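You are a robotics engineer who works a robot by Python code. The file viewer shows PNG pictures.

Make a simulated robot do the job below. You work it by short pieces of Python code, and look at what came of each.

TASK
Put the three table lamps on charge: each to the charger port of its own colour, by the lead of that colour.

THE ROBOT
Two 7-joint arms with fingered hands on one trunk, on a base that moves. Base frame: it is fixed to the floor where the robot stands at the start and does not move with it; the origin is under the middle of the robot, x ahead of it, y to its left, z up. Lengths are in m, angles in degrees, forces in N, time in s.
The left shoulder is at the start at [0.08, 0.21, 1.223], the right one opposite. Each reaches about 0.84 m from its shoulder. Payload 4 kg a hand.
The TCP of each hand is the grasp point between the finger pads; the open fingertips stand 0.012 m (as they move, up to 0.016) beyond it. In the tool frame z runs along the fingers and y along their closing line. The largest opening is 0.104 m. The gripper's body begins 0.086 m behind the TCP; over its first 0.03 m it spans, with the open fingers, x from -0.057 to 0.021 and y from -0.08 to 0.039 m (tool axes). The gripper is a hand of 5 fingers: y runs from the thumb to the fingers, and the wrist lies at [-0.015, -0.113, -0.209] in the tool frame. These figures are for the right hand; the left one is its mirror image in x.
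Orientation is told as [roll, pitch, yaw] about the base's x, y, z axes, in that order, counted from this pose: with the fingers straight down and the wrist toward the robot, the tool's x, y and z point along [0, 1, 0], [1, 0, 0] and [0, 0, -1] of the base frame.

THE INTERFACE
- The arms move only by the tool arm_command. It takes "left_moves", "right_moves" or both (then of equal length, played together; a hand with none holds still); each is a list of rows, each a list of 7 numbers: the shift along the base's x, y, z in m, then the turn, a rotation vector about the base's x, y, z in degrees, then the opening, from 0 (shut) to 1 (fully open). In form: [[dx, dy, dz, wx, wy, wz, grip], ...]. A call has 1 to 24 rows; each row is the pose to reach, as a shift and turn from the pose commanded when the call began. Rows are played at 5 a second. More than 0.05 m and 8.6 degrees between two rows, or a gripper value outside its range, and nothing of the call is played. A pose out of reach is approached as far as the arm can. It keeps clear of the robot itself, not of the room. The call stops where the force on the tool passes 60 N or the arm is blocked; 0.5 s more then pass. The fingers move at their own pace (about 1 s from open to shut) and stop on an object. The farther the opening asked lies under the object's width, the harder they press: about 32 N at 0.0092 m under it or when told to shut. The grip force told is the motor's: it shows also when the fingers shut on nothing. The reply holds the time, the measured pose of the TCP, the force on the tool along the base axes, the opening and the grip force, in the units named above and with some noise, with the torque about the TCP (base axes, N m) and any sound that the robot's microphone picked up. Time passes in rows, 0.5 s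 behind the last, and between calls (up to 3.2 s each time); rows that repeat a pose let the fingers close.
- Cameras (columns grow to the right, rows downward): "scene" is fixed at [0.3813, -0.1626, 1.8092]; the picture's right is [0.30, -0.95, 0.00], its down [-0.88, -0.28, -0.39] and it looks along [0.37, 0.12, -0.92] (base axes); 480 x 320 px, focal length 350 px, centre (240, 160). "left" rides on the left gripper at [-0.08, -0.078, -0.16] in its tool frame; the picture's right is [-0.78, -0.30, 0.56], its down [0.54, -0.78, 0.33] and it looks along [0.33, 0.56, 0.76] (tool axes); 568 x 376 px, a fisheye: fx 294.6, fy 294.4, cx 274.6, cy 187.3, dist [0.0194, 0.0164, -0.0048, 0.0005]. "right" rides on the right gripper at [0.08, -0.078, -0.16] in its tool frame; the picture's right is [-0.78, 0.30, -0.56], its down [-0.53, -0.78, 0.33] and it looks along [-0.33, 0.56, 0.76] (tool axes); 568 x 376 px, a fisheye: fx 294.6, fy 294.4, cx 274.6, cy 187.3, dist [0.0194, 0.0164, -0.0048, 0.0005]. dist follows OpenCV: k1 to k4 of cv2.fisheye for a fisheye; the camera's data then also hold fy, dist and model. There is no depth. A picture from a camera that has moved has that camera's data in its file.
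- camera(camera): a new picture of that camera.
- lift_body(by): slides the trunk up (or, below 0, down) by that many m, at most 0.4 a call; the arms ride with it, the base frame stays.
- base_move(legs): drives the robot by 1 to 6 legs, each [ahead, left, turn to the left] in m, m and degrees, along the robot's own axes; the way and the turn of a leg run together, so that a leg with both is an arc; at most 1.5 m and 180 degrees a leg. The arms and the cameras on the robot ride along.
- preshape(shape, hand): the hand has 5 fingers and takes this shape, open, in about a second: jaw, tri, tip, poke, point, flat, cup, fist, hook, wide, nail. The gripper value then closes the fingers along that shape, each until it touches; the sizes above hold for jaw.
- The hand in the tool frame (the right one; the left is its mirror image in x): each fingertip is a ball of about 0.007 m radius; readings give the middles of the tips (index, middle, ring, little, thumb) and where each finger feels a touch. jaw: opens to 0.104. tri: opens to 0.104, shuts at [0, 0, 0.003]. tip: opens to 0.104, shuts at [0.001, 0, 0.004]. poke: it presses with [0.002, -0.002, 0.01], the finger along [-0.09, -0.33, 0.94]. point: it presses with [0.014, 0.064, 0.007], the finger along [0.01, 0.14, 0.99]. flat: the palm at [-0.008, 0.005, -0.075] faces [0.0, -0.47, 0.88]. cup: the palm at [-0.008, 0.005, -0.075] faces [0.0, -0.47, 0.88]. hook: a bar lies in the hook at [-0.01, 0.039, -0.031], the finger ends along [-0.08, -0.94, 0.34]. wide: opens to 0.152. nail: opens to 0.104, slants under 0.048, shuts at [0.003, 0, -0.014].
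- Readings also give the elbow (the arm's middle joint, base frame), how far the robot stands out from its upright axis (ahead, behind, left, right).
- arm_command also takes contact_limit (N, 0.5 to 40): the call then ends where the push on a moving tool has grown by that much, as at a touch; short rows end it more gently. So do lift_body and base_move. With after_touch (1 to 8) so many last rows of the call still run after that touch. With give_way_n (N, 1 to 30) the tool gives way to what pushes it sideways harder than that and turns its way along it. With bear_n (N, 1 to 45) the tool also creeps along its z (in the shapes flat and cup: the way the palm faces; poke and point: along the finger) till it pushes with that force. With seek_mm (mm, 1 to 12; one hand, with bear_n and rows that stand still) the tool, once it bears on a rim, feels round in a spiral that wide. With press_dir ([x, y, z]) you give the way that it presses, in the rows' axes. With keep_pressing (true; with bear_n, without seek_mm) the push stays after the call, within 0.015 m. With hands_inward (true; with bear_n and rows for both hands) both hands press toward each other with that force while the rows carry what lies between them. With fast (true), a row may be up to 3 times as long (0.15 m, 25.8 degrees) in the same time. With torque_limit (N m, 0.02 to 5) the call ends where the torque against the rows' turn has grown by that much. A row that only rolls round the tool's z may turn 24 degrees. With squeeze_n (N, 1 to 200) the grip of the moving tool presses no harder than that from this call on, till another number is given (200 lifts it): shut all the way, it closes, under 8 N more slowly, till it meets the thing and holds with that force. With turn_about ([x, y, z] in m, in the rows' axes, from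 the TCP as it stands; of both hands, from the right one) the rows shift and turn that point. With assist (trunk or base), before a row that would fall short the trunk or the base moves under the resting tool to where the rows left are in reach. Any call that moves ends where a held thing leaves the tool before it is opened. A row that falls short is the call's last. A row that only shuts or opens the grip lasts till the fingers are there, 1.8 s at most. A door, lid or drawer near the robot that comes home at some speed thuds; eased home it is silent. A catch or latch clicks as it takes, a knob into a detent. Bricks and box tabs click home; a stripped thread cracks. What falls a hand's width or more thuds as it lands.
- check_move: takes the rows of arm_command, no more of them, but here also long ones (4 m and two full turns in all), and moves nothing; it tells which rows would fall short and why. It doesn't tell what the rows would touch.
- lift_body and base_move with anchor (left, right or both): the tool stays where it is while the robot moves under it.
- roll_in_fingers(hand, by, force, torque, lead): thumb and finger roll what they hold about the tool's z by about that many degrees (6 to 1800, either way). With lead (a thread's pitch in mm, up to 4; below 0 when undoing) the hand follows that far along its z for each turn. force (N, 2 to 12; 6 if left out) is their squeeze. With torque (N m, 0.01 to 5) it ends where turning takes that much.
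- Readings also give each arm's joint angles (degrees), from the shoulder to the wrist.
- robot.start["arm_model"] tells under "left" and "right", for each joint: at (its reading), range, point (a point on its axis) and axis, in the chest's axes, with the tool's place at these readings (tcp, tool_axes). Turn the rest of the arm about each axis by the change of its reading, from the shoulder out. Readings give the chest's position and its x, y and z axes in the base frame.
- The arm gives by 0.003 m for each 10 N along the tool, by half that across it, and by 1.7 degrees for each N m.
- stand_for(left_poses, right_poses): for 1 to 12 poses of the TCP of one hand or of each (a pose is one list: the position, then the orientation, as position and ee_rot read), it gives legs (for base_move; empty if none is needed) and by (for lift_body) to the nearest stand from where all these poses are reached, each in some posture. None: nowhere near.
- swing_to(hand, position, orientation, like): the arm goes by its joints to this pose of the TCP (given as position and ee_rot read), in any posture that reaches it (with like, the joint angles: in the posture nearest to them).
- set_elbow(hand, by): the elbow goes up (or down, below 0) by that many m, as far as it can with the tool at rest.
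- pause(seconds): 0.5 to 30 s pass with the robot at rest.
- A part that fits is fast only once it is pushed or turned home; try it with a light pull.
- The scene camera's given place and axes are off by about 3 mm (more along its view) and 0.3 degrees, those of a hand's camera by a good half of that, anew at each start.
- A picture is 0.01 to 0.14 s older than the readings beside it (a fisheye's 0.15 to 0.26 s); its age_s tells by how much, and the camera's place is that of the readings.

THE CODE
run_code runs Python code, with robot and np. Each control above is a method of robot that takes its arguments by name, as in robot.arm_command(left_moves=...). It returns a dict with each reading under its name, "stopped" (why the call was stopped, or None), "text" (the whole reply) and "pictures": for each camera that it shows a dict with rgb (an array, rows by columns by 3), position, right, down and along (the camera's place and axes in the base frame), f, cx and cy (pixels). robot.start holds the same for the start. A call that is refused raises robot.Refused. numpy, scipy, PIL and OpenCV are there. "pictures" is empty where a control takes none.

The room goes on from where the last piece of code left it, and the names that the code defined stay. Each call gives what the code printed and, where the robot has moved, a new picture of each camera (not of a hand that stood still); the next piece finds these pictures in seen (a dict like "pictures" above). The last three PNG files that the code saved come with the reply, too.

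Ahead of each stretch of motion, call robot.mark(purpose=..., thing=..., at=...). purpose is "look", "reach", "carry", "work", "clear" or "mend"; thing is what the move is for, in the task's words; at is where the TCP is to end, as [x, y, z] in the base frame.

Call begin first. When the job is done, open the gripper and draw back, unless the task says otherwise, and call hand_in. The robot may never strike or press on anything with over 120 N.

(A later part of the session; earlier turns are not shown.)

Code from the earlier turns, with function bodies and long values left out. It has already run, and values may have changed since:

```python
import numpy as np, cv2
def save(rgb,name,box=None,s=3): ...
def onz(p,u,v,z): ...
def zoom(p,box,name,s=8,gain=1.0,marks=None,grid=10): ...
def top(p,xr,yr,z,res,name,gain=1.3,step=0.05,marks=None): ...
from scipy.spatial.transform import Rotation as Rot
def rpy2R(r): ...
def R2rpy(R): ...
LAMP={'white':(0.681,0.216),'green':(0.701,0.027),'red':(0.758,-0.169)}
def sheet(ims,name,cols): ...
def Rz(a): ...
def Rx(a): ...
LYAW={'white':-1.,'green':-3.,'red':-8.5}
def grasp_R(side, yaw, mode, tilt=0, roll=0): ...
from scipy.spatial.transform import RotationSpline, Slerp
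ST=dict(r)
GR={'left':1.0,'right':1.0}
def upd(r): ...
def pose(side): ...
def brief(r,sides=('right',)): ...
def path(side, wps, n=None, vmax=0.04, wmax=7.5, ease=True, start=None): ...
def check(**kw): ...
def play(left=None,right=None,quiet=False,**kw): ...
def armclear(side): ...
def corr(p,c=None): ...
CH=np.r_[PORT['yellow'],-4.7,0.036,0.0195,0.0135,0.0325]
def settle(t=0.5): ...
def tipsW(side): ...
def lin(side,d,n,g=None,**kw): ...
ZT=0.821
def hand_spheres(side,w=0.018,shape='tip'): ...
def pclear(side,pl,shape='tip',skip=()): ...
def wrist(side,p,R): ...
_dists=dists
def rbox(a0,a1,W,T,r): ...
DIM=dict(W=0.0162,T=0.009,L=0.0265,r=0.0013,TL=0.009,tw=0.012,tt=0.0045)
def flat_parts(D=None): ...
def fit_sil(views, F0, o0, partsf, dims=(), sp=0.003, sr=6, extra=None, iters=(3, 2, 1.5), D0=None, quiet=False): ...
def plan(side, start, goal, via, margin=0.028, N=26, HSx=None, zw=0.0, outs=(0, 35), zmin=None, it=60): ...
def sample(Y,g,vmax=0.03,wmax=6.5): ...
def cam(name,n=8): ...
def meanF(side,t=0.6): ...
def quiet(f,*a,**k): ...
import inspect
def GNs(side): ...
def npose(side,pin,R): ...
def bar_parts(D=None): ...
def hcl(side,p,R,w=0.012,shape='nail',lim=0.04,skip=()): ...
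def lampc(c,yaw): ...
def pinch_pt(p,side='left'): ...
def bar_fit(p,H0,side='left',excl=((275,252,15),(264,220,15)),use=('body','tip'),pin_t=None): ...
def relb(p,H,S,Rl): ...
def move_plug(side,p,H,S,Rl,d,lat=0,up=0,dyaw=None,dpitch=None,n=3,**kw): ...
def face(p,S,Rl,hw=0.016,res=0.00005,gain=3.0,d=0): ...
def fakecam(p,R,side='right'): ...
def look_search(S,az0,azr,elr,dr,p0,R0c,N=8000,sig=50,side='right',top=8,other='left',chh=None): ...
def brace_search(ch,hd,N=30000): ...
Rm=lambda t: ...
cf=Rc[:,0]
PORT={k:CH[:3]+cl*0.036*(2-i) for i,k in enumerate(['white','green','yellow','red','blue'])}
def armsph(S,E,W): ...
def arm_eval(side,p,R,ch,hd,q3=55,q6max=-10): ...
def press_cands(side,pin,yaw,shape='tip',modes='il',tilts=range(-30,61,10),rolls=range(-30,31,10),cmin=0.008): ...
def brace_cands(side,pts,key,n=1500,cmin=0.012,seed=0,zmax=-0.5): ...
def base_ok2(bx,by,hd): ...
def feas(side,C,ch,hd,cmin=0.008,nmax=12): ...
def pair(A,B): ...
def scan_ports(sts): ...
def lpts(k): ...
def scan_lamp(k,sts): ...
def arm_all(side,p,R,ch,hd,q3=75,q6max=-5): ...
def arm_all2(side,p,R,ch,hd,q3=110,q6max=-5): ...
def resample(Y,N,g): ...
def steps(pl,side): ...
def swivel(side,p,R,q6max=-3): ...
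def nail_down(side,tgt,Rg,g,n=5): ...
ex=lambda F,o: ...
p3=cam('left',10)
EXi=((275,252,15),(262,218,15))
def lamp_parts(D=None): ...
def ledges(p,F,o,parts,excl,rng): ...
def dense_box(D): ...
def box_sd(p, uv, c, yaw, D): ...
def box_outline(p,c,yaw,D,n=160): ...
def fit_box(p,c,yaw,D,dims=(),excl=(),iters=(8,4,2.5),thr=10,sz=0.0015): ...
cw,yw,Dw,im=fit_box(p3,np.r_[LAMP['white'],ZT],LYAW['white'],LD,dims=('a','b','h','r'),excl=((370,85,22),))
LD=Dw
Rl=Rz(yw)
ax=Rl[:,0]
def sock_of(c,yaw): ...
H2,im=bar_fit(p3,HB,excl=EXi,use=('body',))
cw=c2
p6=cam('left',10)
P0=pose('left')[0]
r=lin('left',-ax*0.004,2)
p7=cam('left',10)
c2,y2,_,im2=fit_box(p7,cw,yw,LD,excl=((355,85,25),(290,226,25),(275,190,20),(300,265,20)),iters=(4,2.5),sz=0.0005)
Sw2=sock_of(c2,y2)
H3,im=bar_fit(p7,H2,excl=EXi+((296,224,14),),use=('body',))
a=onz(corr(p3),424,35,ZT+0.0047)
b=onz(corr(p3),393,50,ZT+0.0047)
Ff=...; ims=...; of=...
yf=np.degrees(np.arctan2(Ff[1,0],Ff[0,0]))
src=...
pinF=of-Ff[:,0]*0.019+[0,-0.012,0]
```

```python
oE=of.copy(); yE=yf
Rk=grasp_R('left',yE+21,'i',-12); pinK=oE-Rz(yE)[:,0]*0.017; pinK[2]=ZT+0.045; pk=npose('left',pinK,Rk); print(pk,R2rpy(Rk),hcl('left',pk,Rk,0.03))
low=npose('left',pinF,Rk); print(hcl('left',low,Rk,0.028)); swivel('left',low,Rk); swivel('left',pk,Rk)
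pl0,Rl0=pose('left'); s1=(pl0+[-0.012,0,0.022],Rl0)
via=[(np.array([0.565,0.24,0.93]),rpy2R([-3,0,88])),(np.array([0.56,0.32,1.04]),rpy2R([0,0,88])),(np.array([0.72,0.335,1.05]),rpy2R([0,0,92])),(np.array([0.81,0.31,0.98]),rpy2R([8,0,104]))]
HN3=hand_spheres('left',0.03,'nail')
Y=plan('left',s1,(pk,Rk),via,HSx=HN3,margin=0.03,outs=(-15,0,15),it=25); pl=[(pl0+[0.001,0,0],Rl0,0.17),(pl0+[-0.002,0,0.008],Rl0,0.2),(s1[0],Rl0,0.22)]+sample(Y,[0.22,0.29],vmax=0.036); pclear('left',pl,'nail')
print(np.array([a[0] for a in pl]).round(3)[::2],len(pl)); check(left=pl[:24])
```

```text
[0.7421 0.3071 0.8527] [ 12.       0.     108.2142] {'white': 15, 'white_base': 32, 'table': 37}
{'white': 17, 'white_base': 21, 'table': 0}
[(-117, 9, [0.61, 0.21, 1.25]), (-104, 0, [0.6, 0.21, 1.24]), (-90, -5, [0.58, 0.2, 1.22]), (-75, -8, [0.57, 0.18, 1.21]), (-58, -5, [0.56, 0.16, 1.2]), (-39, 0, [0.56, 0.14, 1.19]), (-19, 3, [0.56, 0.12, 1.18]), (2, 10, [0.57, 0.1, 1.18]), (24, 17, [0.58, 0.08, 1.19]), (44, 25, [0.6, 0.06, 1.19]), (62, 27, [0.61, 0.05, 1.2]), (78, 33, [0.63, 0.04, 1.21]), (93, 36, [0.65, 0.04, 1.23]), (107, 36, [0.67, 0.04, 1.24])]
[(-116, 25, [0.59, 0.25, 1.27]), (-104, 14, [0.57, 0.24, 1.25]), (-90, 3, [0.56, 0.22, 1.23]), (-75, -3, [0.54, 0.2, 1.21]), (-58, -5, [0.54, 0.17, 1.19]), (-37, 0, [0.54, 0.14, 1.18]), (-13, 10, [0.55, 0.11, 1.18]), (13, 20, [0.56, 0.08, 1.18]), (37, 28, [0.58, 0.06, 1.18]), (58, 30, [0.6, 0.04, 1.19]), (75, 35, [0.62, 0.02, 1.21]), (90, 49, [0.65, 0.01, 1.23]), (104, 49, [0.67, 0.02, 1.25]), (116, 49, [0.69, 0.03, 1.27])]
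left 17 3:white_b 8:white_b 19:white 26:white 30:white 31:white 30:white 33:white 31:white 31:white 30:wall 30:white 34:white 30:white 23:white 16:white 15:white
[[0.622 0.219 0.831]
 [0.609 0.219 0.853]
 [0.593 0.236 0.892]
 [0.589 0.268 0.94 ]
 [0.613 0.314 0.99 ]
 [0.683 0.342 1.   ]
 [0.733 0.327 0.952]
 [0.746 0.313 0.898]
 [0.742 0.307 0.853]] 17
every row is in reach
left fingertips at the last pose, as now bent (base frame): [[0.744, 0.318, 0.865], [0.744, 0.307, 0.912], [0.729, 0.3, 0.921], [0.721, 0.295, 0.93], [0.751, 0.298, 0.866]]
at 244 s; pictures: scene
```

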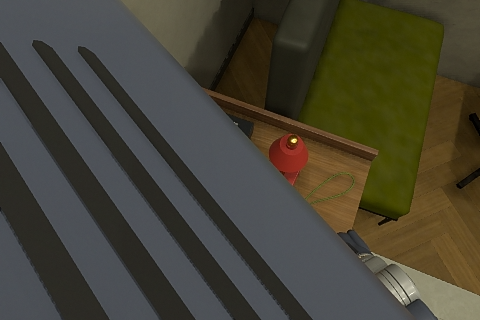

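```python
for t in (-4,-8,-12):
    Rp=grasp_R('left',CH[3],'i',t); pp=npose('left',PORT['white']-cf*0.020+[0,0,0.002],Rp); pp2=pp-cf*0.016; out=[]
    for bx in (0.2,0.24,0.28,0.32,0.36):
        for by in (-0.28,-0.22,-0.16,-0.1,-0.04,0.02,0.06,0.1):
          for hd_ in (-75,-60,-45,-30,-15,0):
            for h in (0.16,0.2,0.237):
              if not base_ok2(bx,by,hd_): continue
              ch_=np.array([bx+0.002,by,1.223+h]); a=arm_all2('left',pp,Rp,ch_,hd_,q3=45)
              if a and a[0]>5:
                  b=arm_all2('left',pp2,Rp,ch_,hd_,q3=45)
                  if b: out.append((min(a[0],b[0]),(bx,by,hd_,h),a[3]))
    out.sort(key=lambda a:-a[0]); print(t,len(out))
    for o_ in out[:10]: print('   ',o_)
```

```text
-4 26
    (20, (0.2, -0.22, -75, 0.16), [0.57, -0.17, 1.13])
    (19, (0.24, -0.16, -75, 0.237), [0.57, -0.14, 1.18])
    (15, (0.24, -0.16, -75, 0.2), [0.55, -0.15, 1.14])
    (14, (0.2, -0.28, -60, 0.16), [0.55, -0.14, 1.13])
    (14, (0.32, -0.1, -75, 0.237), [0.55, -0.13, 1.16])
    (13, (0.2, -0.16, -75, 0.2), [0.55, -0.12, 1.15])
    (11, (0.24, -0.16, -75, 0.16), [0.54, -0.15, 1.09])
    (10, (0.2, -0.28, -45, 0.2), [0.55, -0.11, 1.17])
    (9, (0.2, -0.16, -75, 0.16), [0.53, -0.13, 1.11])
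    (9, (0.32, -0.1, -75, 0.2), [0.54, -0.13, 1.12])
-8 49
    (30, (0.2, -0.22, -75, 0.16), [0.59, -0.17, 1.14])
    (27, (0.24, -0.16, -75, 0.237), [0.58, -0.13, 1.19])
    (23, (0.24, -0.16, -75, 0.2), [0.57, -0.14, 1.14])
    (22, (0.32, -0.1, -75, 0.237), [0.56, -0.11, 1.16])
    (21, (0.2, -0.28, -60, 0.16), [0.56, -0.14, 1.14])
    (19, (0.2, -0.16, -75, 0.2), [0.56, -0.12, 1.16])
    (19, (0.24, -0.16, -75, 0.16), [0.56, -0.15, 1.1])
    (17, (0.2, -0.16, -75, 0.16), [0.54, -0.12, 1.11])
    (16, (0.2, -0.22, -60, 0.2), [0.56, -0.11, 1.16])
    (16, (0.28, -0.1, -75, 0.237), [0.55, -0.11, 1.16])
-12 55
    (40, (0.2, -0.22, -75, 0.16), [0.6, -0.16, 1.15])
    (36, (0.24, -0.16, -75, 0.237), [0.6, -0.12, 1.2])
    (31, (0.24, -0.16, -75, 0.2), [0.57, -0.13, 1.15])
    (29, (0.2, -0.28, -60, 0.16), [0.58, -0.14, 1.15])
    (29, (0.32, -0.1, -75, 0.237), [0.57, -0.11, 1.16])
    (26, (0.24, -0.16, -75, 0.16), [0.57, -0.14, 1.1])
    (25, (0.2, -0.16, -75, 0.2), [0.57, -0.11, 1.17])
    (23, (0.2, -0.22, -60, 0.2), [0.57, -0.1, 1.17])
    (22, (0.28, -0.1, -75, 0.237), [0.56, -0.09, 1.17])
    (22, (0.32, -0.1, -75, 0.2), [0.56, -0.13, 1.12])
at 244 s; pictures: none, as the robot has not moved
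```

```python
robot.mark(purpose='clear',thing='white lead, lamp plug',at=[float(x) for x in s1[0]])
r=play(left=pl[:3],quiet=True)
robot.mark(purpose='reach',thing='white lead, charger plug',at=[float(x) for x in low])
r=play(left=pl[3:14]); settle(); armclear('left')
p8=cam('left',8); save(p8['rgb'],'l.png',s=2)
```

```text
stopped: None t 247.9
  left [0.7456, 0.3162, 0.9203] [10.0, -0.2, 104.6] F [0.6, -0.5, 0.6] T [0.03, -0.03, 0.02] w 0.0278 gf 0.0 
   q [50.0, 17.0, -1.1, 62.2, -38.2, -83.2, 82.7] E [0.5233, 0.0867, 1.1678]
  # left joints allow a turn about the tool's z of: [180.0, -60.0]
left arm {'white': 34, 'green': 78}
left hand {'white': 30}
at 248 s; pictures: scene, left, l.png
```

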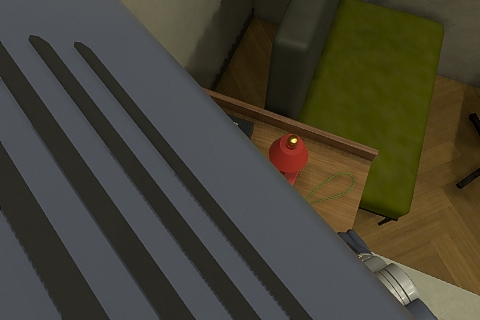

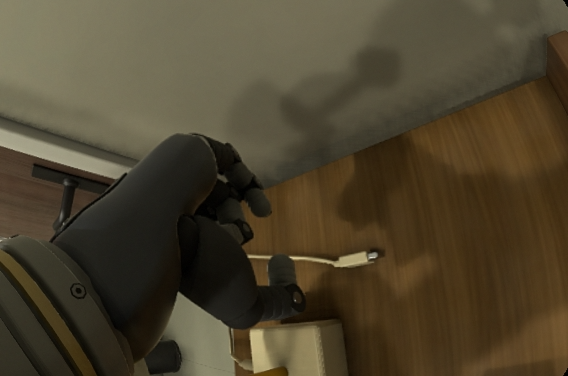

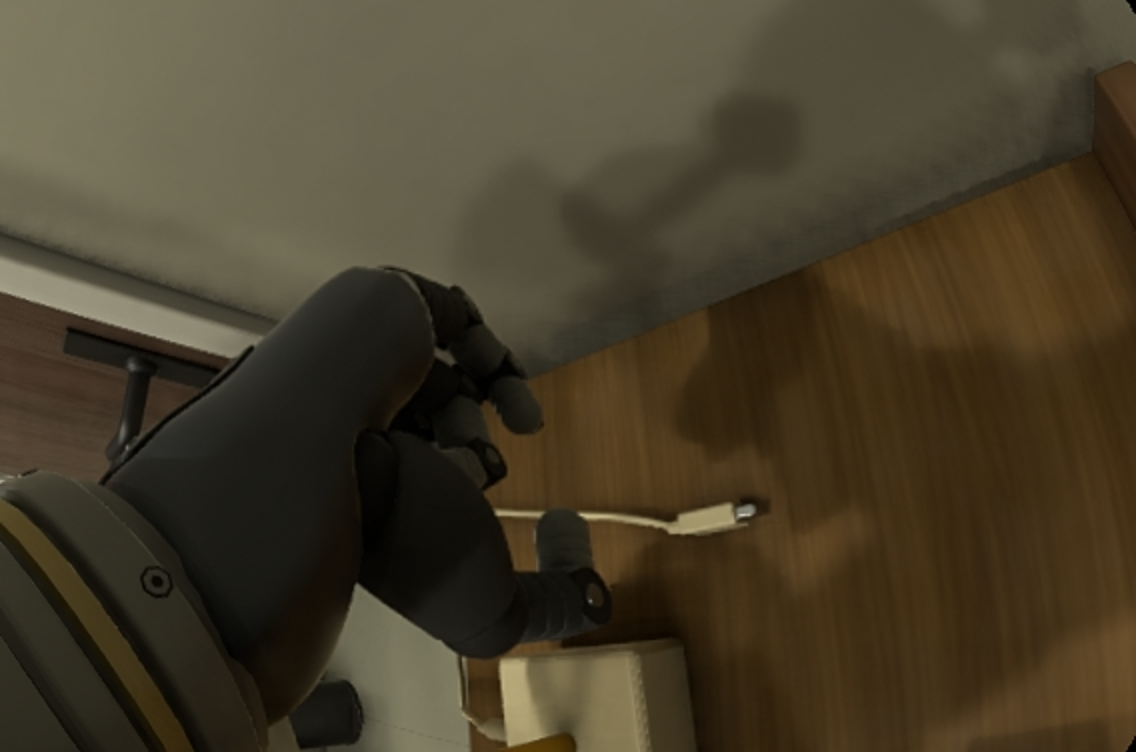

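```python
Ff,of,D,ims=fit_sil([(p8,('body','tip'),()),(p7,('body','tip'),())],Rz(yE)@Rx(90),oE,flat_parts,sp=0.003,sr=6,extra=lambda F,o:np.r_[(o[2]-ZT-0.0082)/0.0007,F[2,0]/0.03],iters=(4,3,2,1.5)); yE=np.degrees(np.arctan2(Ff[1,0],Ff[0,0])); oE=of; print(of,yE)
RE=Rz(yE); Rk=grasp_R('left',yE+21,'i',-12); g=0.29
idx=np.array([-0.0024,0.0005+0.007+0.104*g/2,-0.0125])
ic=np.r_[oE[:2],ZT+0.0145]+RE@[-0.016,0.00465+0.007+0.004,0]
pa=ic-Rk@idx; pb=pa+RE@[0,-0.0155,0.001]
print(hcl('left',pa,Rk,0.03),hcl('left',pb,Rk,0.03))
pl=path('left',[(pa+[0.002,0.002,0.03],Rk,g),(pa,Rk,g)],vmax=0.025)
r=play(left=pl); armclear('left'); settle(); p9=cam('left',4); print(tipsW('left')[[0,4]].round(4),ic)
zoom(p9,(200,150,380,310),'a.png',5,1.8)
```

```text
d [-0.1 -0.5  0.4  0.3 -0.2 -0.4] sd [0.2 0.2 0.2 1.  0.7 0.8] {}
[0.7644 0.3071 0.8294] -3.0154869891416167
{'white': 27, 'white_base': 30, 'table': 8} {'white': 25, 'white_base': 16, 'table': 9}
stopped: None t 250.5
  left [0.75, 0.3005, 0.8245] [12.1, 0.1, 108.1] F [-0.8, 0.2, 0.0] T [0.0, -0.01, -0.01] w 0.0295 gf 0.0 
   q [47.3, 26.9, -1.2, 29.5, -39.8, -70.3, 100.6] E [0.5691, 0.1025, 1.1829]
  # left joints allow a turn about the tool's z of: [140.0, -10.0]
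left arm {'white': 14, 'green': 63}
left hand {'white': 26, 'white_base': 30, 'table': -7}
[[0.7481 0.3229 0.8368]
 [0.7621 0.2803 0.8388]] [0.7492 0.3235 0.8355]
at 251 s; pictures: scene, left, a.png
```

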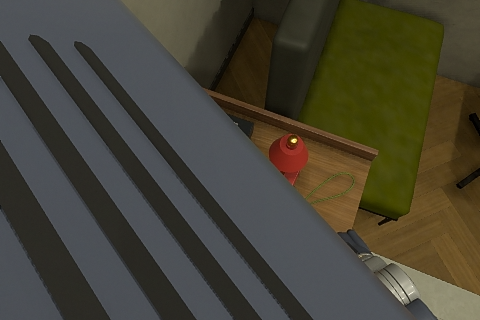

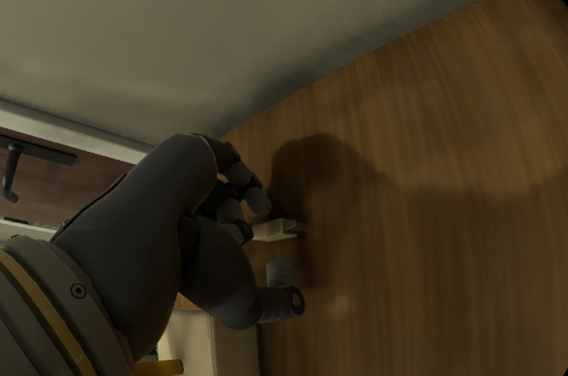

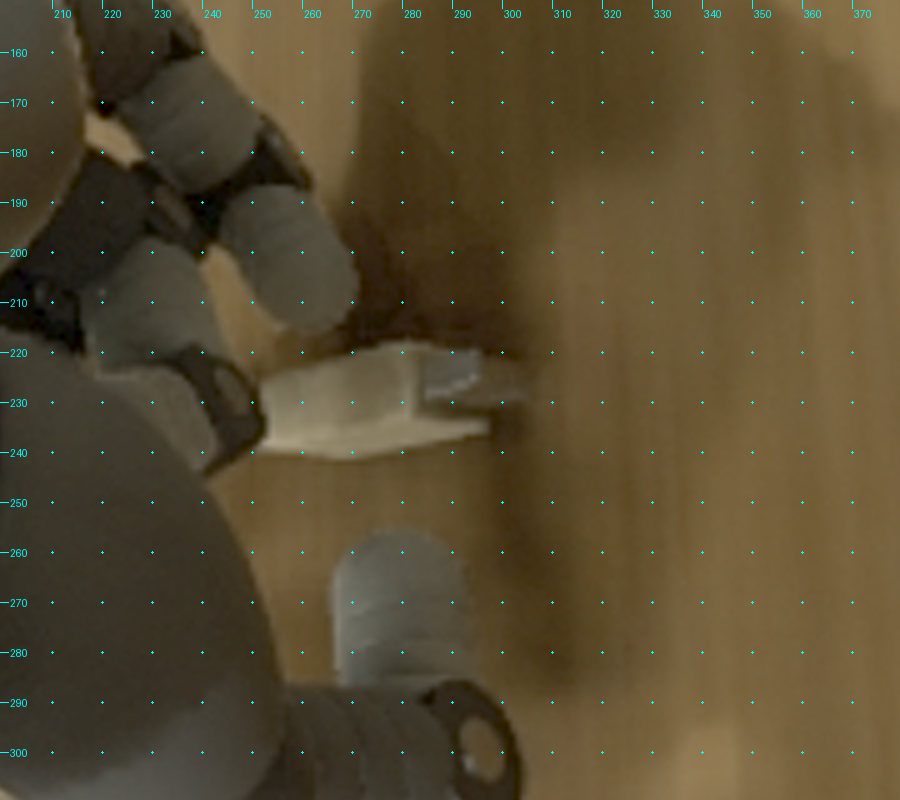

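```python
robot.mark(purpose='work',thing='white lead, charger plug: tip it flat',at=[float(x) for x in pb])
rws=[[*map(float,RE@v),0,0,0,g] for v in ([0,-0.004,-0.001],[0,-0.009,-0.001],[0,-0.0135,-0.001],[0,-0.0165,-0.001])]
r=upd(robot.arm_command(left_moves=rws)); brief(r,('left',)); settle(); p10=cam('left',4); armclear('left')
zoom(p10,(200,150,380,310),'a.png',5,1.8)
```

```text
stopped: None t 252.1
  left [0.7504, 0.2845, 0.8252] [12.0, 0.0, 108.1] F [-0.2, -0.3, -0.2] T [0.0, -0.01, 0.0] w 0.0295 gf 0.1 
   q [45.1, 25.4, -1.2, 31.7, -39.0, -72.1, 101.7] E [0.5672, 0.0971, 1.18]
  # left joints allow a turn about the tool's z of: [150.0, -20.0]
left arm {'white': 20, 'green': 52}
left hand {'white': 24, 'white_base': 16, 'table': -6}
at 253 s; pictures: scene, left, a.png
```

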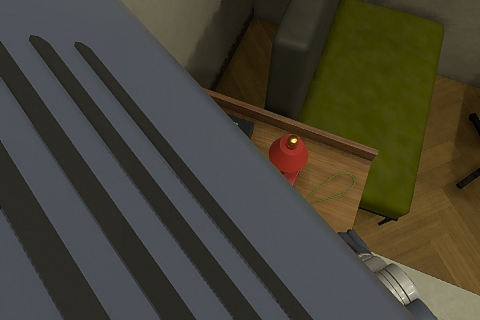

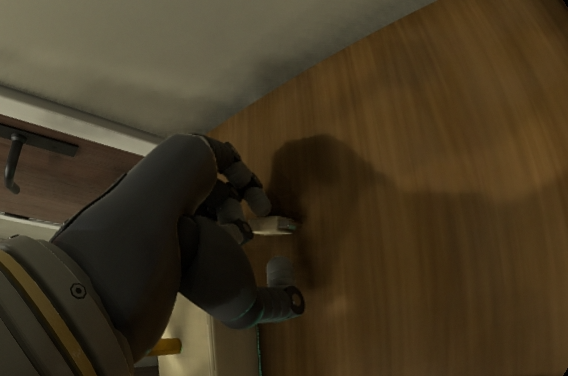

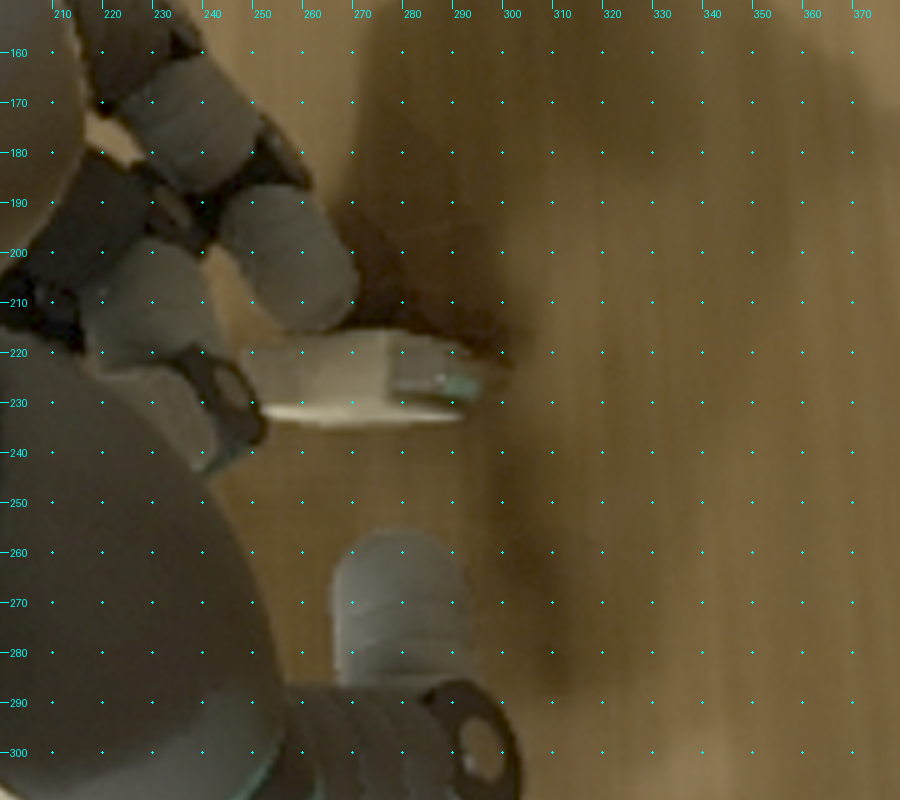

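```python
p10=cam('left',20)
def fit_table(views,F0,o0,sr=10,iters=(4,3,2,1.5),sp=0.004):
    def ex(F,o):
        B=rbox(-DIM['L'],0,DIM['W'],DIM['T'],DIM['r'])@F.T+o; return np.r_[(B[:,2].min()-ZT)/0.0007,F[2,0]/0.03]
    F,o,D,ims=fit_sil(views,F0,o0,flat_parts,sp=sp,sr=sr,extra=ex,iters=iters); e=Rot.from_matrix(F).as_euler('ZYX',degrees=True); print(o,'yaw,pitch,roll',e.round(1)); return F,o,ims
F10,o10,ims=fit_table([(p10,('body','tip'),((243,232,11),(259,203,13)))],Rz(-8)@Rx(98),oE+RE@[0,-0.014,0])
ims[0].save('a.png')
```

```text
d [-2.   0.3  0.1 -9.6 -2.4 -0.6] sd [0.6 0.3 0.7 0.9 0.6 1.4] {}
[0.7616 0.2934 0.8295] yaw,pitch,roll [-10.4   0.7  88.3]
at 253 s; pictures: a.png
```

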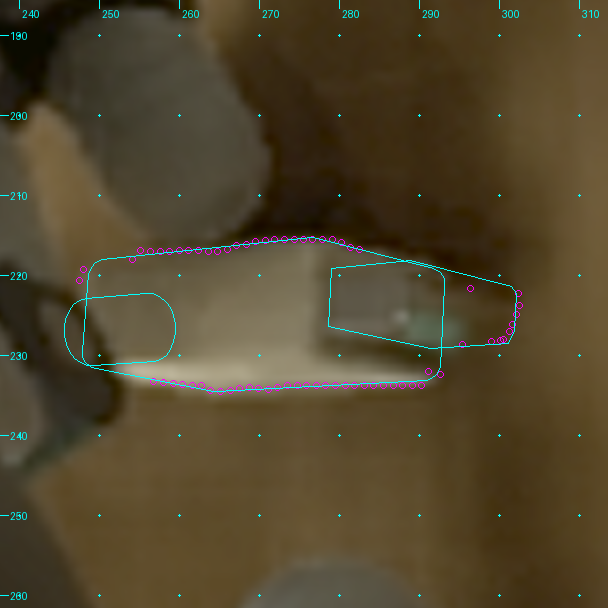

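```python
pt,Rt=p10['tool']; R10=Rz(-10.4); pinE=np.r_[o10[:2],ZT+0.0105]+R10@[-0.0145,0,0]
Rk2=grasp_R('left',14,'i',-11); pe=pinE-Rk2@np.array([-0.0025,-0.0005,-0.0135]); print(hcl('left',pe,Rk2,0.02))
off=pose('left')[0]-pt; print(off)
pl=path('left',[(pe,Rk2,0.2)],n=3)
r=play(left=pl,quiet=True)
r=upd(robot.arm_command(left_moves=[[0,0,0,0,0,0,0]]*2,squeeze_n=4)); GR['left']=0; brief(r,('left',))
p11=cam('left',6); zoom(p11,(200,150,380,310),'a.png',5,1.8)
```

```text
{'white': 10, 'white_base': 24, 'table': 3}
[0.0006 0.0003 0.0002]
stopped: None t 255.3
  left [0.7429, 0.2968, 0.8197] [10.8, 0.0, 104.0] F [-0.3, -0.1, -0.4] T [-0.03, 0.03, 0.0] w 0.0049 gf 4.5 
   q [47.5, 22.2, -2.0, 34.9, -40.7, -68.0, 98.4] E [0.5457, 0.0926, 1.1727]
  # left_mean force: [-0.2, -0.03, 0.26]
  # left_touch: [[-0.0022, 0.0027, -0.0124], -, -, -, [-0.0042, -0.0064, -0.0148]]
  # right_mean force: [-0.22, -0.03, -0.21]
  # left joints allow a turn about the tool's z of: [140.0, -20.0]
at 255 s; pictures: scene, left, a.png
```

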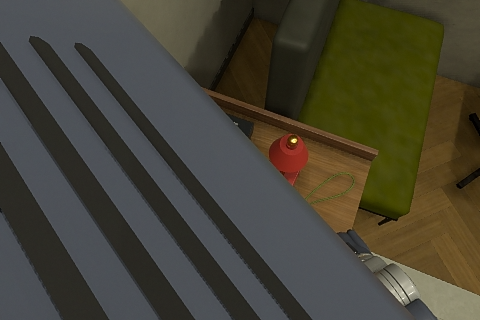

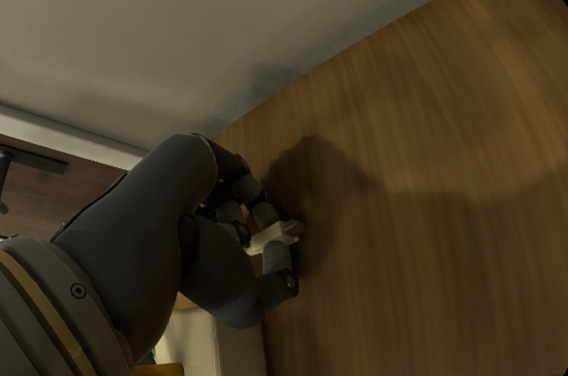

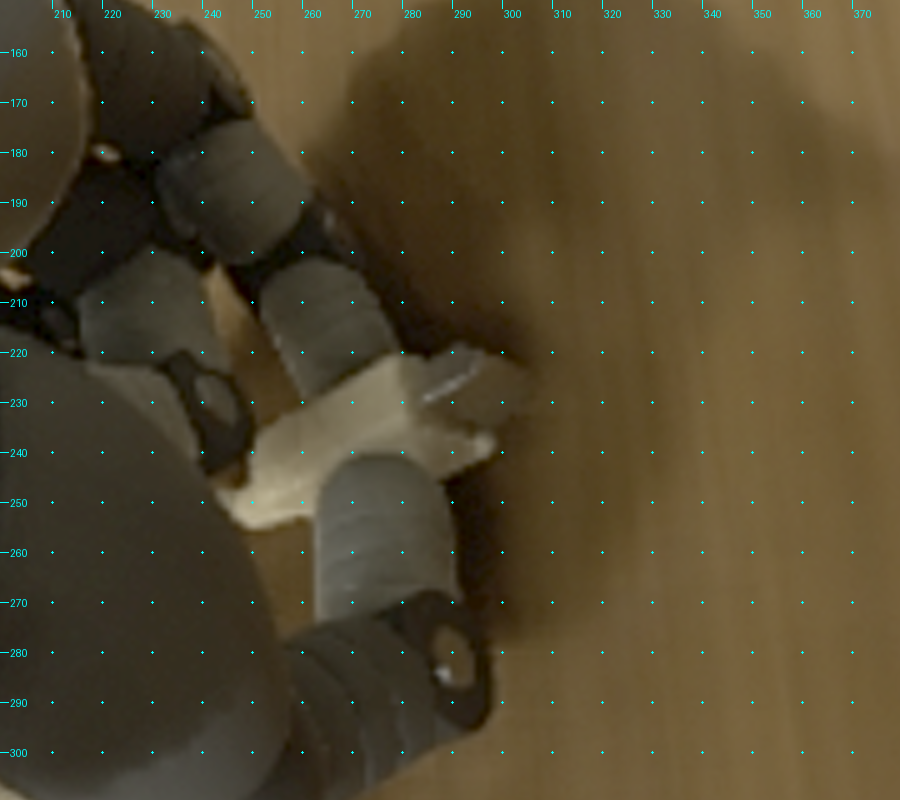

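```python
pl0,Rl0=pose('left'); mT=np.array([-0.0025,-0.0005,-0.0135]); pin0=pl0+Rl0@mT
Rk3=grasp_R('left',-14,'i',-11); pin1=np.array([0.802,0.266,pin0[2]]); p1_=pin1-Rk3@mT
print(hcl('left',p1_,Rk3,0.02),hcl('left',p1_+[-0.005,-0.04,0],Rk3,0.02)); swivel('left',p1_,Rk3); swivel('left',p1_+[0,-0.025,0],Rk3)
robot.mark(purpose='carry',thing='white lead, charger plug',at=[float(x) for x in p1_])
Rh=Slerp([0,1],Rot.from_matrix([Rl0,Rk3]))
pl=path('left',[(pl0+[0.006,-0.001,0.005],Rh(0.05).as_matrix(),0),(p1_+[-0.008,0.005,0.006],Rh(0.85).as_matrix(),0),(p1_+[0,0,0.0003],Rk3,0)],vmax=0.015,wmax=5); pclear('left',pl,'nail')
r=play(left=pl+[(p1_+[0,0,0.0003],Rk3,0.15),(p1_+[0,0,0.0003],Rk3,0.19)]); settle(); armclear('left')
p12=cam('left',16); zoom(p12,(200,150,380,310),'a.png',5,1.8)
```

```text
{'white': 30, 'table': 4} {'white_base': 32, 'charger': 18, 'table': 4}
[(-117, 15, [0.61, 0.22, 1.25]), (-105, 7, [0.58, 0.21, 1.23]), (-92, 5, [0.56, 0.2, 1.21]), (-77, 9, [0.55, 0.18, 1.2]), (-60, 13, [0.54, 0.15, 1.18]), (-38, 20, [0.53, 0.12, 1.17]), (-11, 25, [0.54, 0.09, 1.17]), (16, 13, [0.54, 0.06, 1.17]), (42, 0, [0.56, 0.03, 1.17]), (63, -5, [0.58, 0.01, 1.19]), (80, 0, [0.6, -0.0, 1.2]), (94, 12, [0.63, -0.01, 1.22]), (107, 27, [0.65, -0.01, 1.24]), (119, 42, [0.67, -0.01, 1.25])]
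[(-119, 29, [0.62, 0.21, 1.25]), (-107, 20, [0.59, 0.21, 1.23]), (-95, 18, [0.57, 0.2, 1.21]), (-81, 22, [0.55, 0.17, 1.2]), (-63, 27, [0.54, 0.15, 1.18]), (-42, 24, [0.53, 0.12, 1.17]), (-14, 11, [0.53, 0.09, 1.17]), (15, 0, [0.54, 0.06, 1.17]), (42, -12, [0.55, 0.03, 1.17]), (64, -16, [0.57, 0.0, 1.18]), (81, -10, [0.59, -0.02, 1.2]), (95, 3, [0.62, -0.03, 1.21]), (108, 18, [0.64, -0.03, 1.23]), (119, 34, [0.67, -0.03, 1.25])]
left 7 9:table 9:table 10:table 10:table 10:table 9:table 4:table
stopped: None t 258.2
  left [0.797, 0.2673, 0.8182] [11.1, 0.2, 75.9] F [0.1, 0.7, 0.2] T [-0.02, -0.02, 0.01] w 0.0198 gf 0.0 
   q [44.1, 19.5, -7.6, 38.4, -42.8, -56.9, 83.6] E [0.5357, 0.0872, 1.1674]
  # left_mean force: [-0.19, -0.6, -0.16]
  # right_mean force: [-0.1, 0.45, -0.02]
  # left joints allow a turn about the tool's z of: [120.0, -30.0]
left arm {'white': 30, 'green': 27}
left hand {'white': 30, 'white_base': 40, 'table': -13}
at 259 s; pictures: scene, left, a.png
```

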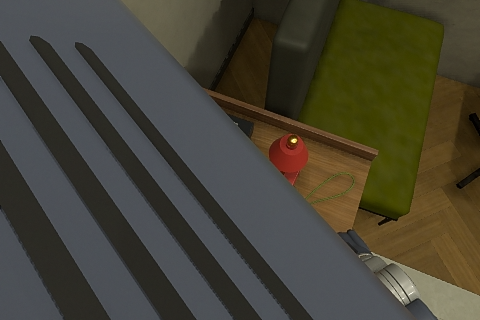

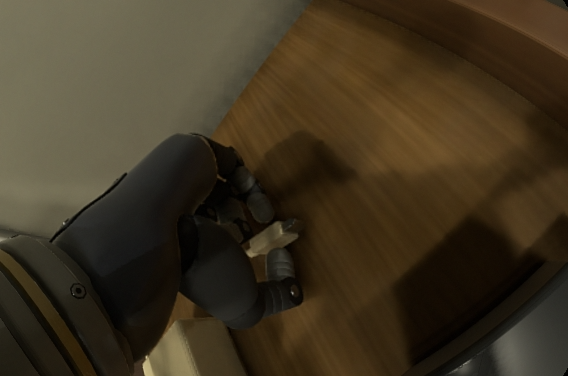

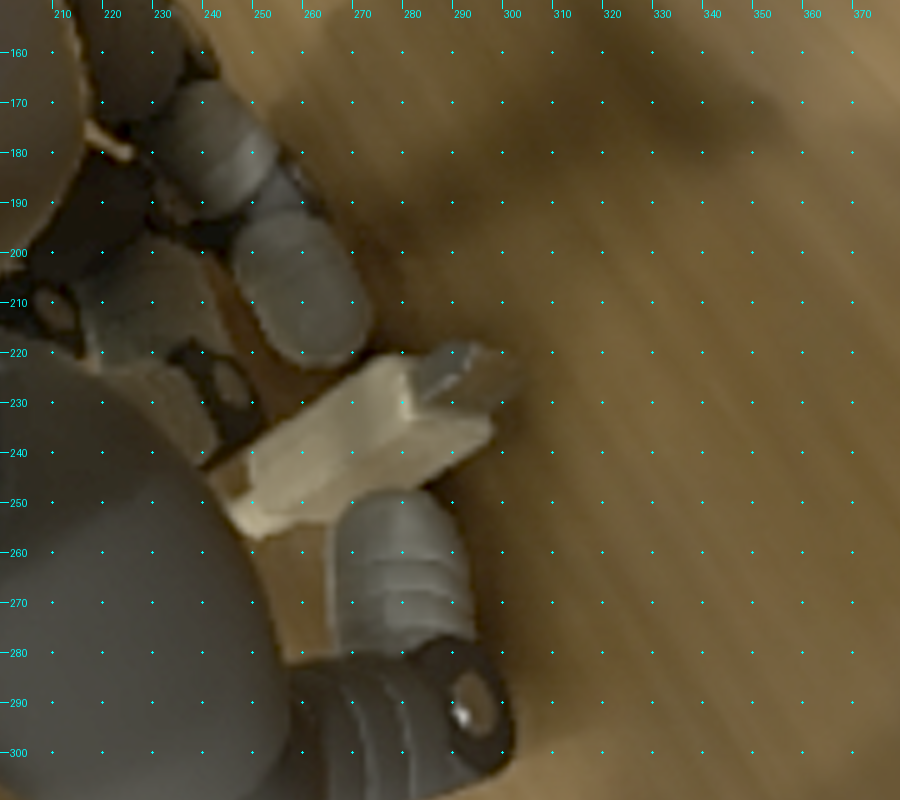

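```python
pt,Rt=p12['tool']; o0=pt+Rt@mT+Rz(-14)[:,0]*0.0145; o0[2]=ZT+0.0082
F12,o12,ims=fit_table([(p12,('body','tip'),((243,232,11),(259,206,14),(279,260,15),(235,262,14)))],Rz(-14)@Rx(90),o0); ims[0].save('a.png')
y12=np.degrees(np.arctan2(F12[1,0],F12[0,0])); R12=Rz(y12); Rk4=grasp_R('left',y12,'i',-9)
g=0.18; th=np.array([-0.002,-(0.104*g/2+0.007),-0.0143]); O12=np.r_[o12[:2],ZT]+R12@[-0.018,0,0]
tp=lambda l,z:O12+R12@[0,l,z]-Rk4@th
pl0,Rl0=pose('left'); print(pl0-pt)
robot.mark(purpose='work',thing='white lead, charger plug: tip it flat',at=[float(x) for x in tp(-0.025,0.015)])
pl=path('left',[(pl0+[0,0,0.0145],Rk4,0.19),(tp(-0.004,0.0275),Rk4,g),(tp(-0.0005,0.026),Rk4,g)],vmax=0.012)
r=play(left=pl,quiet=True)
r=upd(robot.arm_command(left_moves=[[0,0,-0.0015,0,0,0,g]]*5,bear_n=1.5,press_dir=[0,0,-1])); brief(r,('left',)); print(((tipsW('left')[[0,4]]-O12)@R12*1000).round(1))
p13=cam('left',8); zoom(p13,(200,150,380,310),'b.png',5,1.8)
```

```text
d [-0.9 -1.8  0.2 -2.2 -4.5 -0.1] sd [0.4 0.5 0.6 1.1 0.6 0.9] {}
[0.8151 0.2594 0.8294] yaw,pitch,roll [-18.5   0.   87.8]
[-0.0002  0.0009 -0.0002]
stopped: None t 261.1
  left [0.7983, 0.2811, 0.8302] [9.2, -0.3, 71.8] F [0.0, 0.2, 0.1] T [-0.01, 0.0, 0.02] w 0.0198 gf 0.1 
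   q [47.6, 16.3, -6.8, 45.1, -42.6, -53.1, 76.1] E [0.5224, 0.084, 1.1651]
  # left_mean force: [0.26, -0.15, -0.13]
  # left_touch: [-, -, -, -, [-0.0065, -0.0156, -0.0076]]
  # right_mean force: [0.07, 0.33, -0.09]
  # left joints allow a turn about the tool's z of: [120.0, -40.0]
[[-0.2 31.9 22.7]
 [ 0.3 -2.4 24.1]]
at 261 s; pictures: scene, left, a.png, b.png
```

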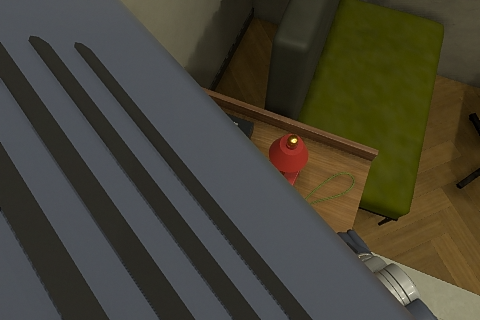

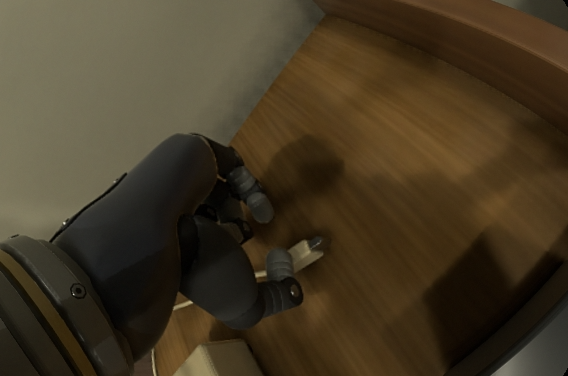

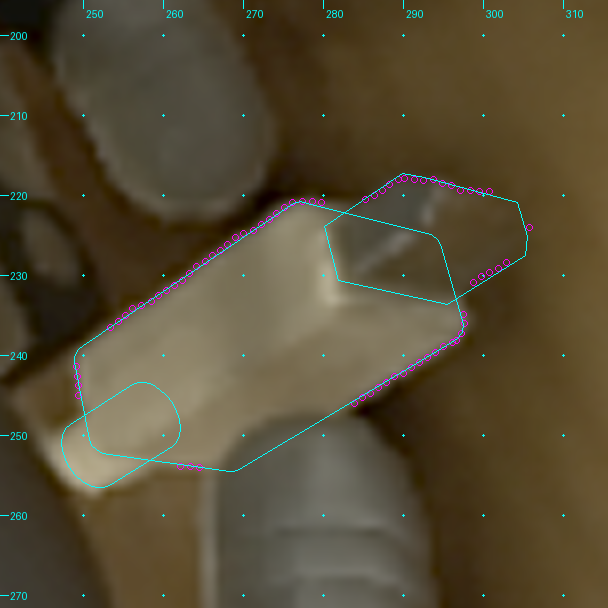

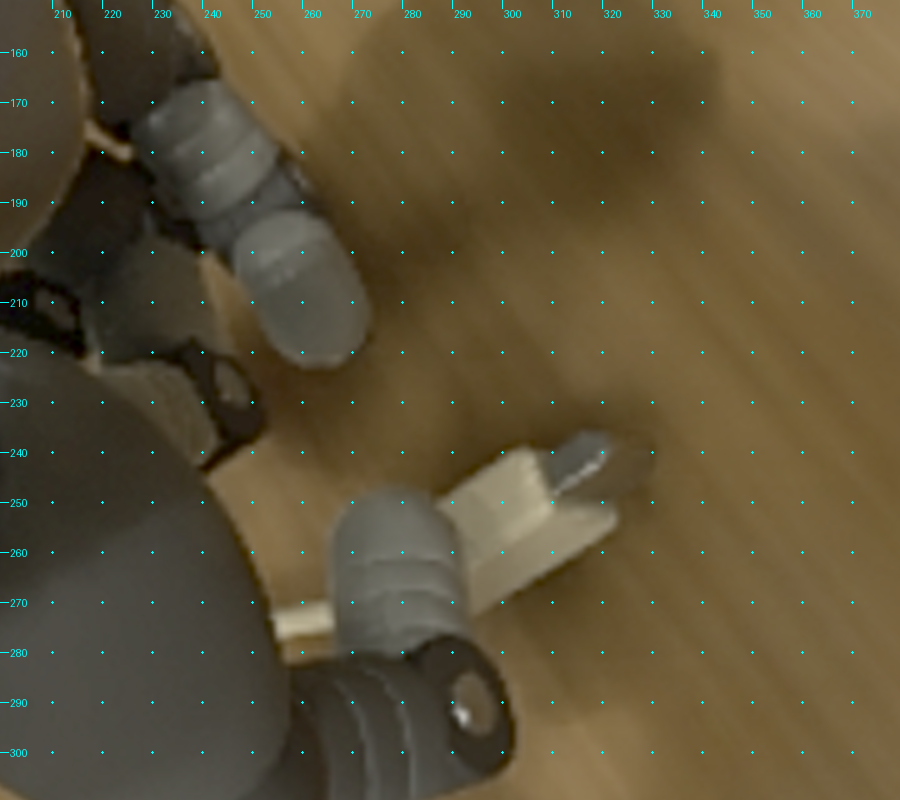

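```python
arc=[(0,-0.5),(-2.5,-0.3),(-5.5,0),(-8.5,0),(-11.5,-0.2),(-14.5,-1),(-17.2,-2.4),(-19.6,-4.2),(-21.5,-6),(-23,-7.5),(-23,-7.8)]
rws=[[*map(float,R12@[0,l/1000,z/1000]),0,0,0,g] for l,z in arc]
r=upd(robot.arm_command(left_moves=rws,bear_n=1.5,press_dir=[0,0,-1])); brief(r,('left',)); print(((tipsW('left')[[0,4]]-O12)@R12*1000).round(1)); armclear('left')
p14=cam('left',12); zoom(p14,(200,150,380,310),'b.png',5,1.8)
```

```text
stopped: None t 263.6
  left [0.7923, 0.2586, 0.8219] [9.2, -0.3, 71.7] F [-0.4, -0.1, 0.9] T [0.0, 0.01, 0.0] w 0.0197 gf 0.1 
   q [45.1, 14.2, -7.6, 45.8, -43.2, -54.1, 79.8] E [0.5136, 0.0758, 1.1643]
  # left joints allow a turn about the tool's z of: [40.0, -40.0]
[[  1.2   8.6  14.4]
 [  1.  -25.7  15.5]]
left arm {'white': 26, 'green': 20}
left hand {'white': 17, 'white_base': 33, 'charger': 48, 'table': -10}
at 264 s; pictures: scene, left, b.png
```

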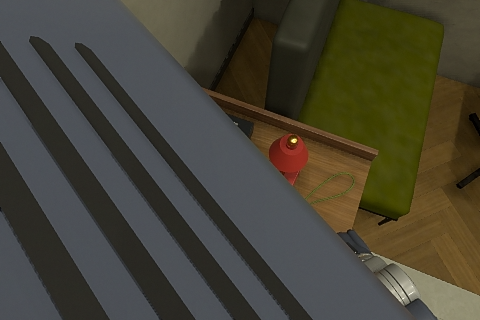

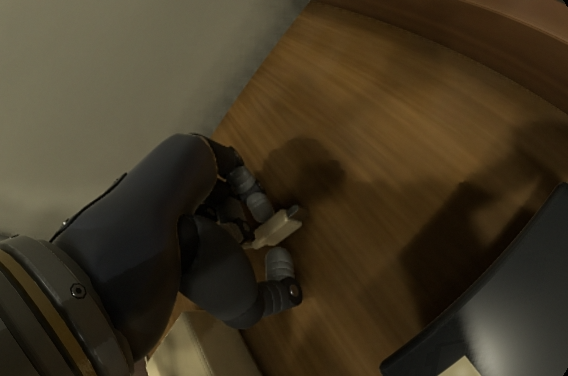

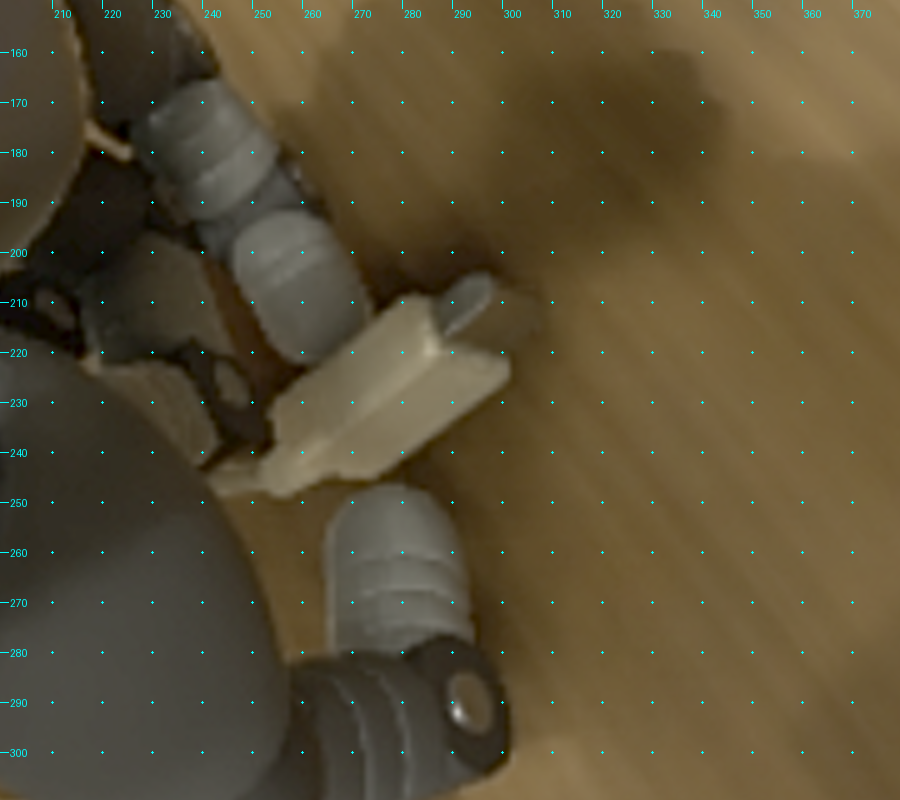

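```python
F14,o14,ims=fit_table([(p14,('body','tip'),((243,232,11),(259,206,15),(279,262,15),(235,262,14)))],Rz(y12+3)@Rx(90),o12+R12@[0,-0.004,0]); ims[0].save('a.png')
y12=np.degrees(np.arctan2(F14[1,0],F14[0,0])); R12=Rz(y12); Rk4=grasp_R('left',y12,'i',-9)
g=0.095; th=np.array([-0.0025,-(0.104*g/2+0.007),-0.0143]); O12=np.r_[o14[:2],ZT]+R12@[-0.0175,0,0]
tp=lambda l,z:O12+R12@[0,l,z]-Rk4@th
pl0,Rl0=pose('left'); print(pl0-p14['tool'][0])
robot.mark(purpose='mend',thing='white lead, charger plug: tip it flat',at=[float(x) for x in tp(-0.024,0.014)])
pl=path('left',[(pl0+R12@[0,0.002,0.011],Rk4,0.18),(tp(-0.002,0.0275),Rk4,0.11),(tp(0.001,0.0255),Rk4,g),(tp(0.001,0.0212),Rk4,g)],vmax=0.01)
r=play(left=pl); settle(); print(ST['left_mean force'],((tipsW('left')[[0,4]]-O12)@R12*1000).round(1))
p15=cam('left',8); zoom(p15,(200,150,380,310),'b.png',5,1.8)
```

```text
d [-0.3  1.7  0.1 -1.9 -2.8  0.2] sd [0.4 0.6 0.8 1.1 0.7 1.1] {}
[0.8135 0.2573 0.8295] yaw,pitch,roll [-18.2  -0.3  88.1]
[ 0.0011 -0.0009 -0.0001]
stopped: None t 264.9
  left [0.7968, 0.2764, 0.8299] [8.8, 0.2, 71.8] F [-0.1, 0.2, 1.8] T [-0.04, 0.0, -0.01] w 0.0134 gf 3.9 
   q [47.2, 15.4, -6.3, 46.1, -42.3, -52.9, 75.8] E [0.5194, 0.0829, 1.1678]
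  # left_touch: [-, -, -, -, [-0.0062, -0.0133, -0.0091]]
  # left joints allow a turn about the tool's z of: [120.0, -40.0]
[-0.64, -0.6, 2.2] [[ 0.1 23.5 22.4]
 [-0.5  1.4 24.6]]
at 265 s; pictures: scene, left, a.png, b.png
```

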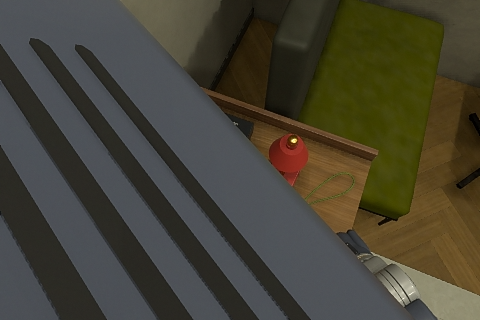

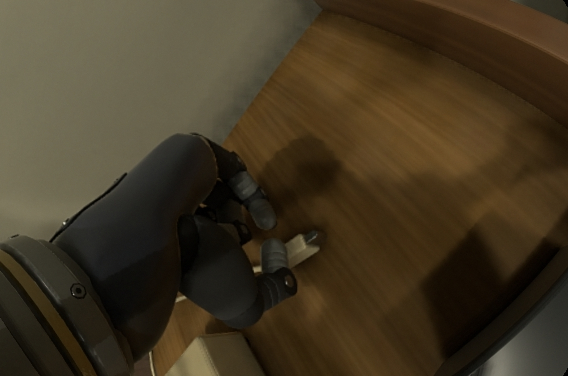

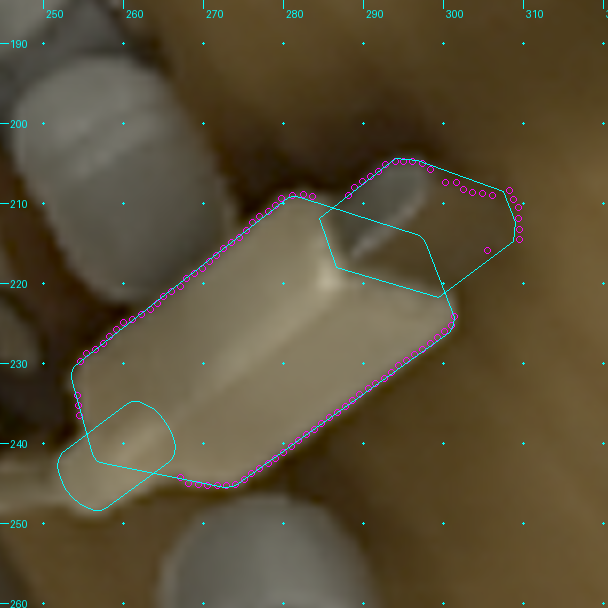

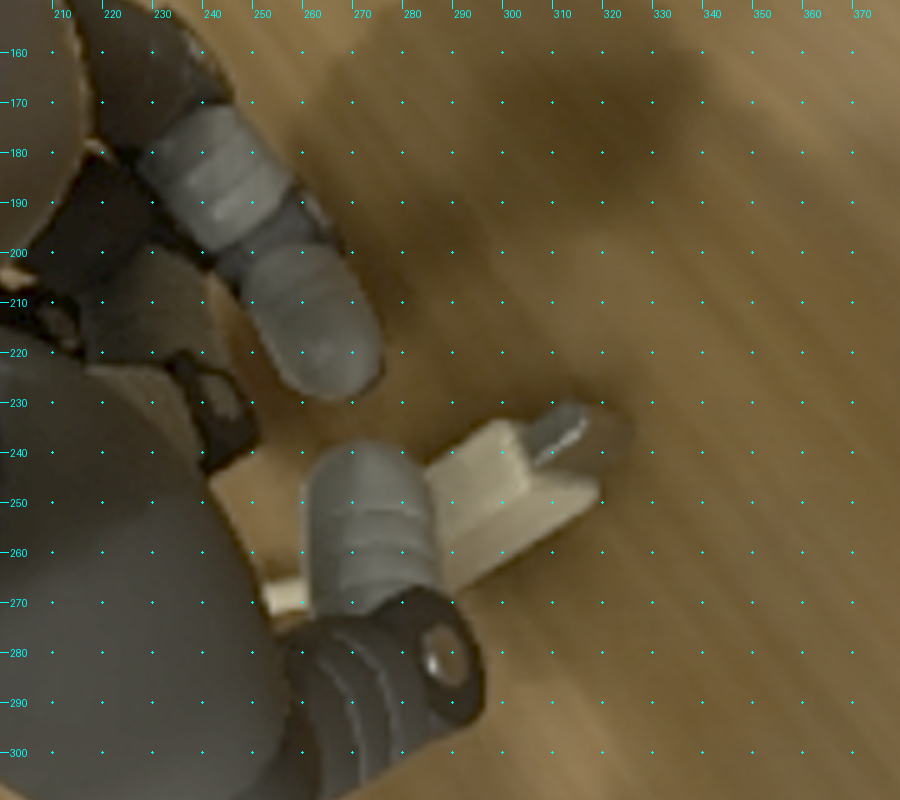

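```python
def arcpt(thd,s0=5.6,r=8.0):
    t=np.radians(thd); t1=(8.6-s0)/r; s=min(8.6,s0+r*t); tn=min(t,t1); x,z=s-0.6,16.4-0.6
    return np.array([x*np.cos(t)-z*np.sin(t)-r*np.sin(tn)-1.3*t*0.5, x*np.sin(t)+z*np.cos(t)+r*np.cos(tn)])
a0=arcpt(0); print([(t,(arcpt(t)-a0).round(1).tolist()) for t in range(0,91,15)])
rws=[[*map(float,R12@np.r_[0,(arcpt(t)-a0)/1000]),0,0,0,g] for t in (8,18,29,40,50,55)]
r=upd(robot.arm_command(left_moves=rws)); settle(); print(ST['left_mean force'],ST['left_touch'],((tipsW('left')[[0,4]]-O12)@R12*1000).round(1))
p16=cam('left',8); zoom(p16,(200,150,380,310),'b.png',5,1.8)
```

```text
[(0, [0.0, 0.0]), (15, [-4.5, 1.0]), (30, [-9.2, 1.3]), (45, [-14.0, 0.5]), (60, [-18.3, -1.5]), (75, [-22.0, -4.5]), (90, [-24.8, -8.4])]
[-0.15, 0.06, -0.18] [None, None, None, None, [-0.0069, -0.0119, -0.0091]] [[ -2.6   9.9  21.5]
 [ -1.5 -15.7  22.1]]
at 268 s; pictures: scene, left, b.png
```

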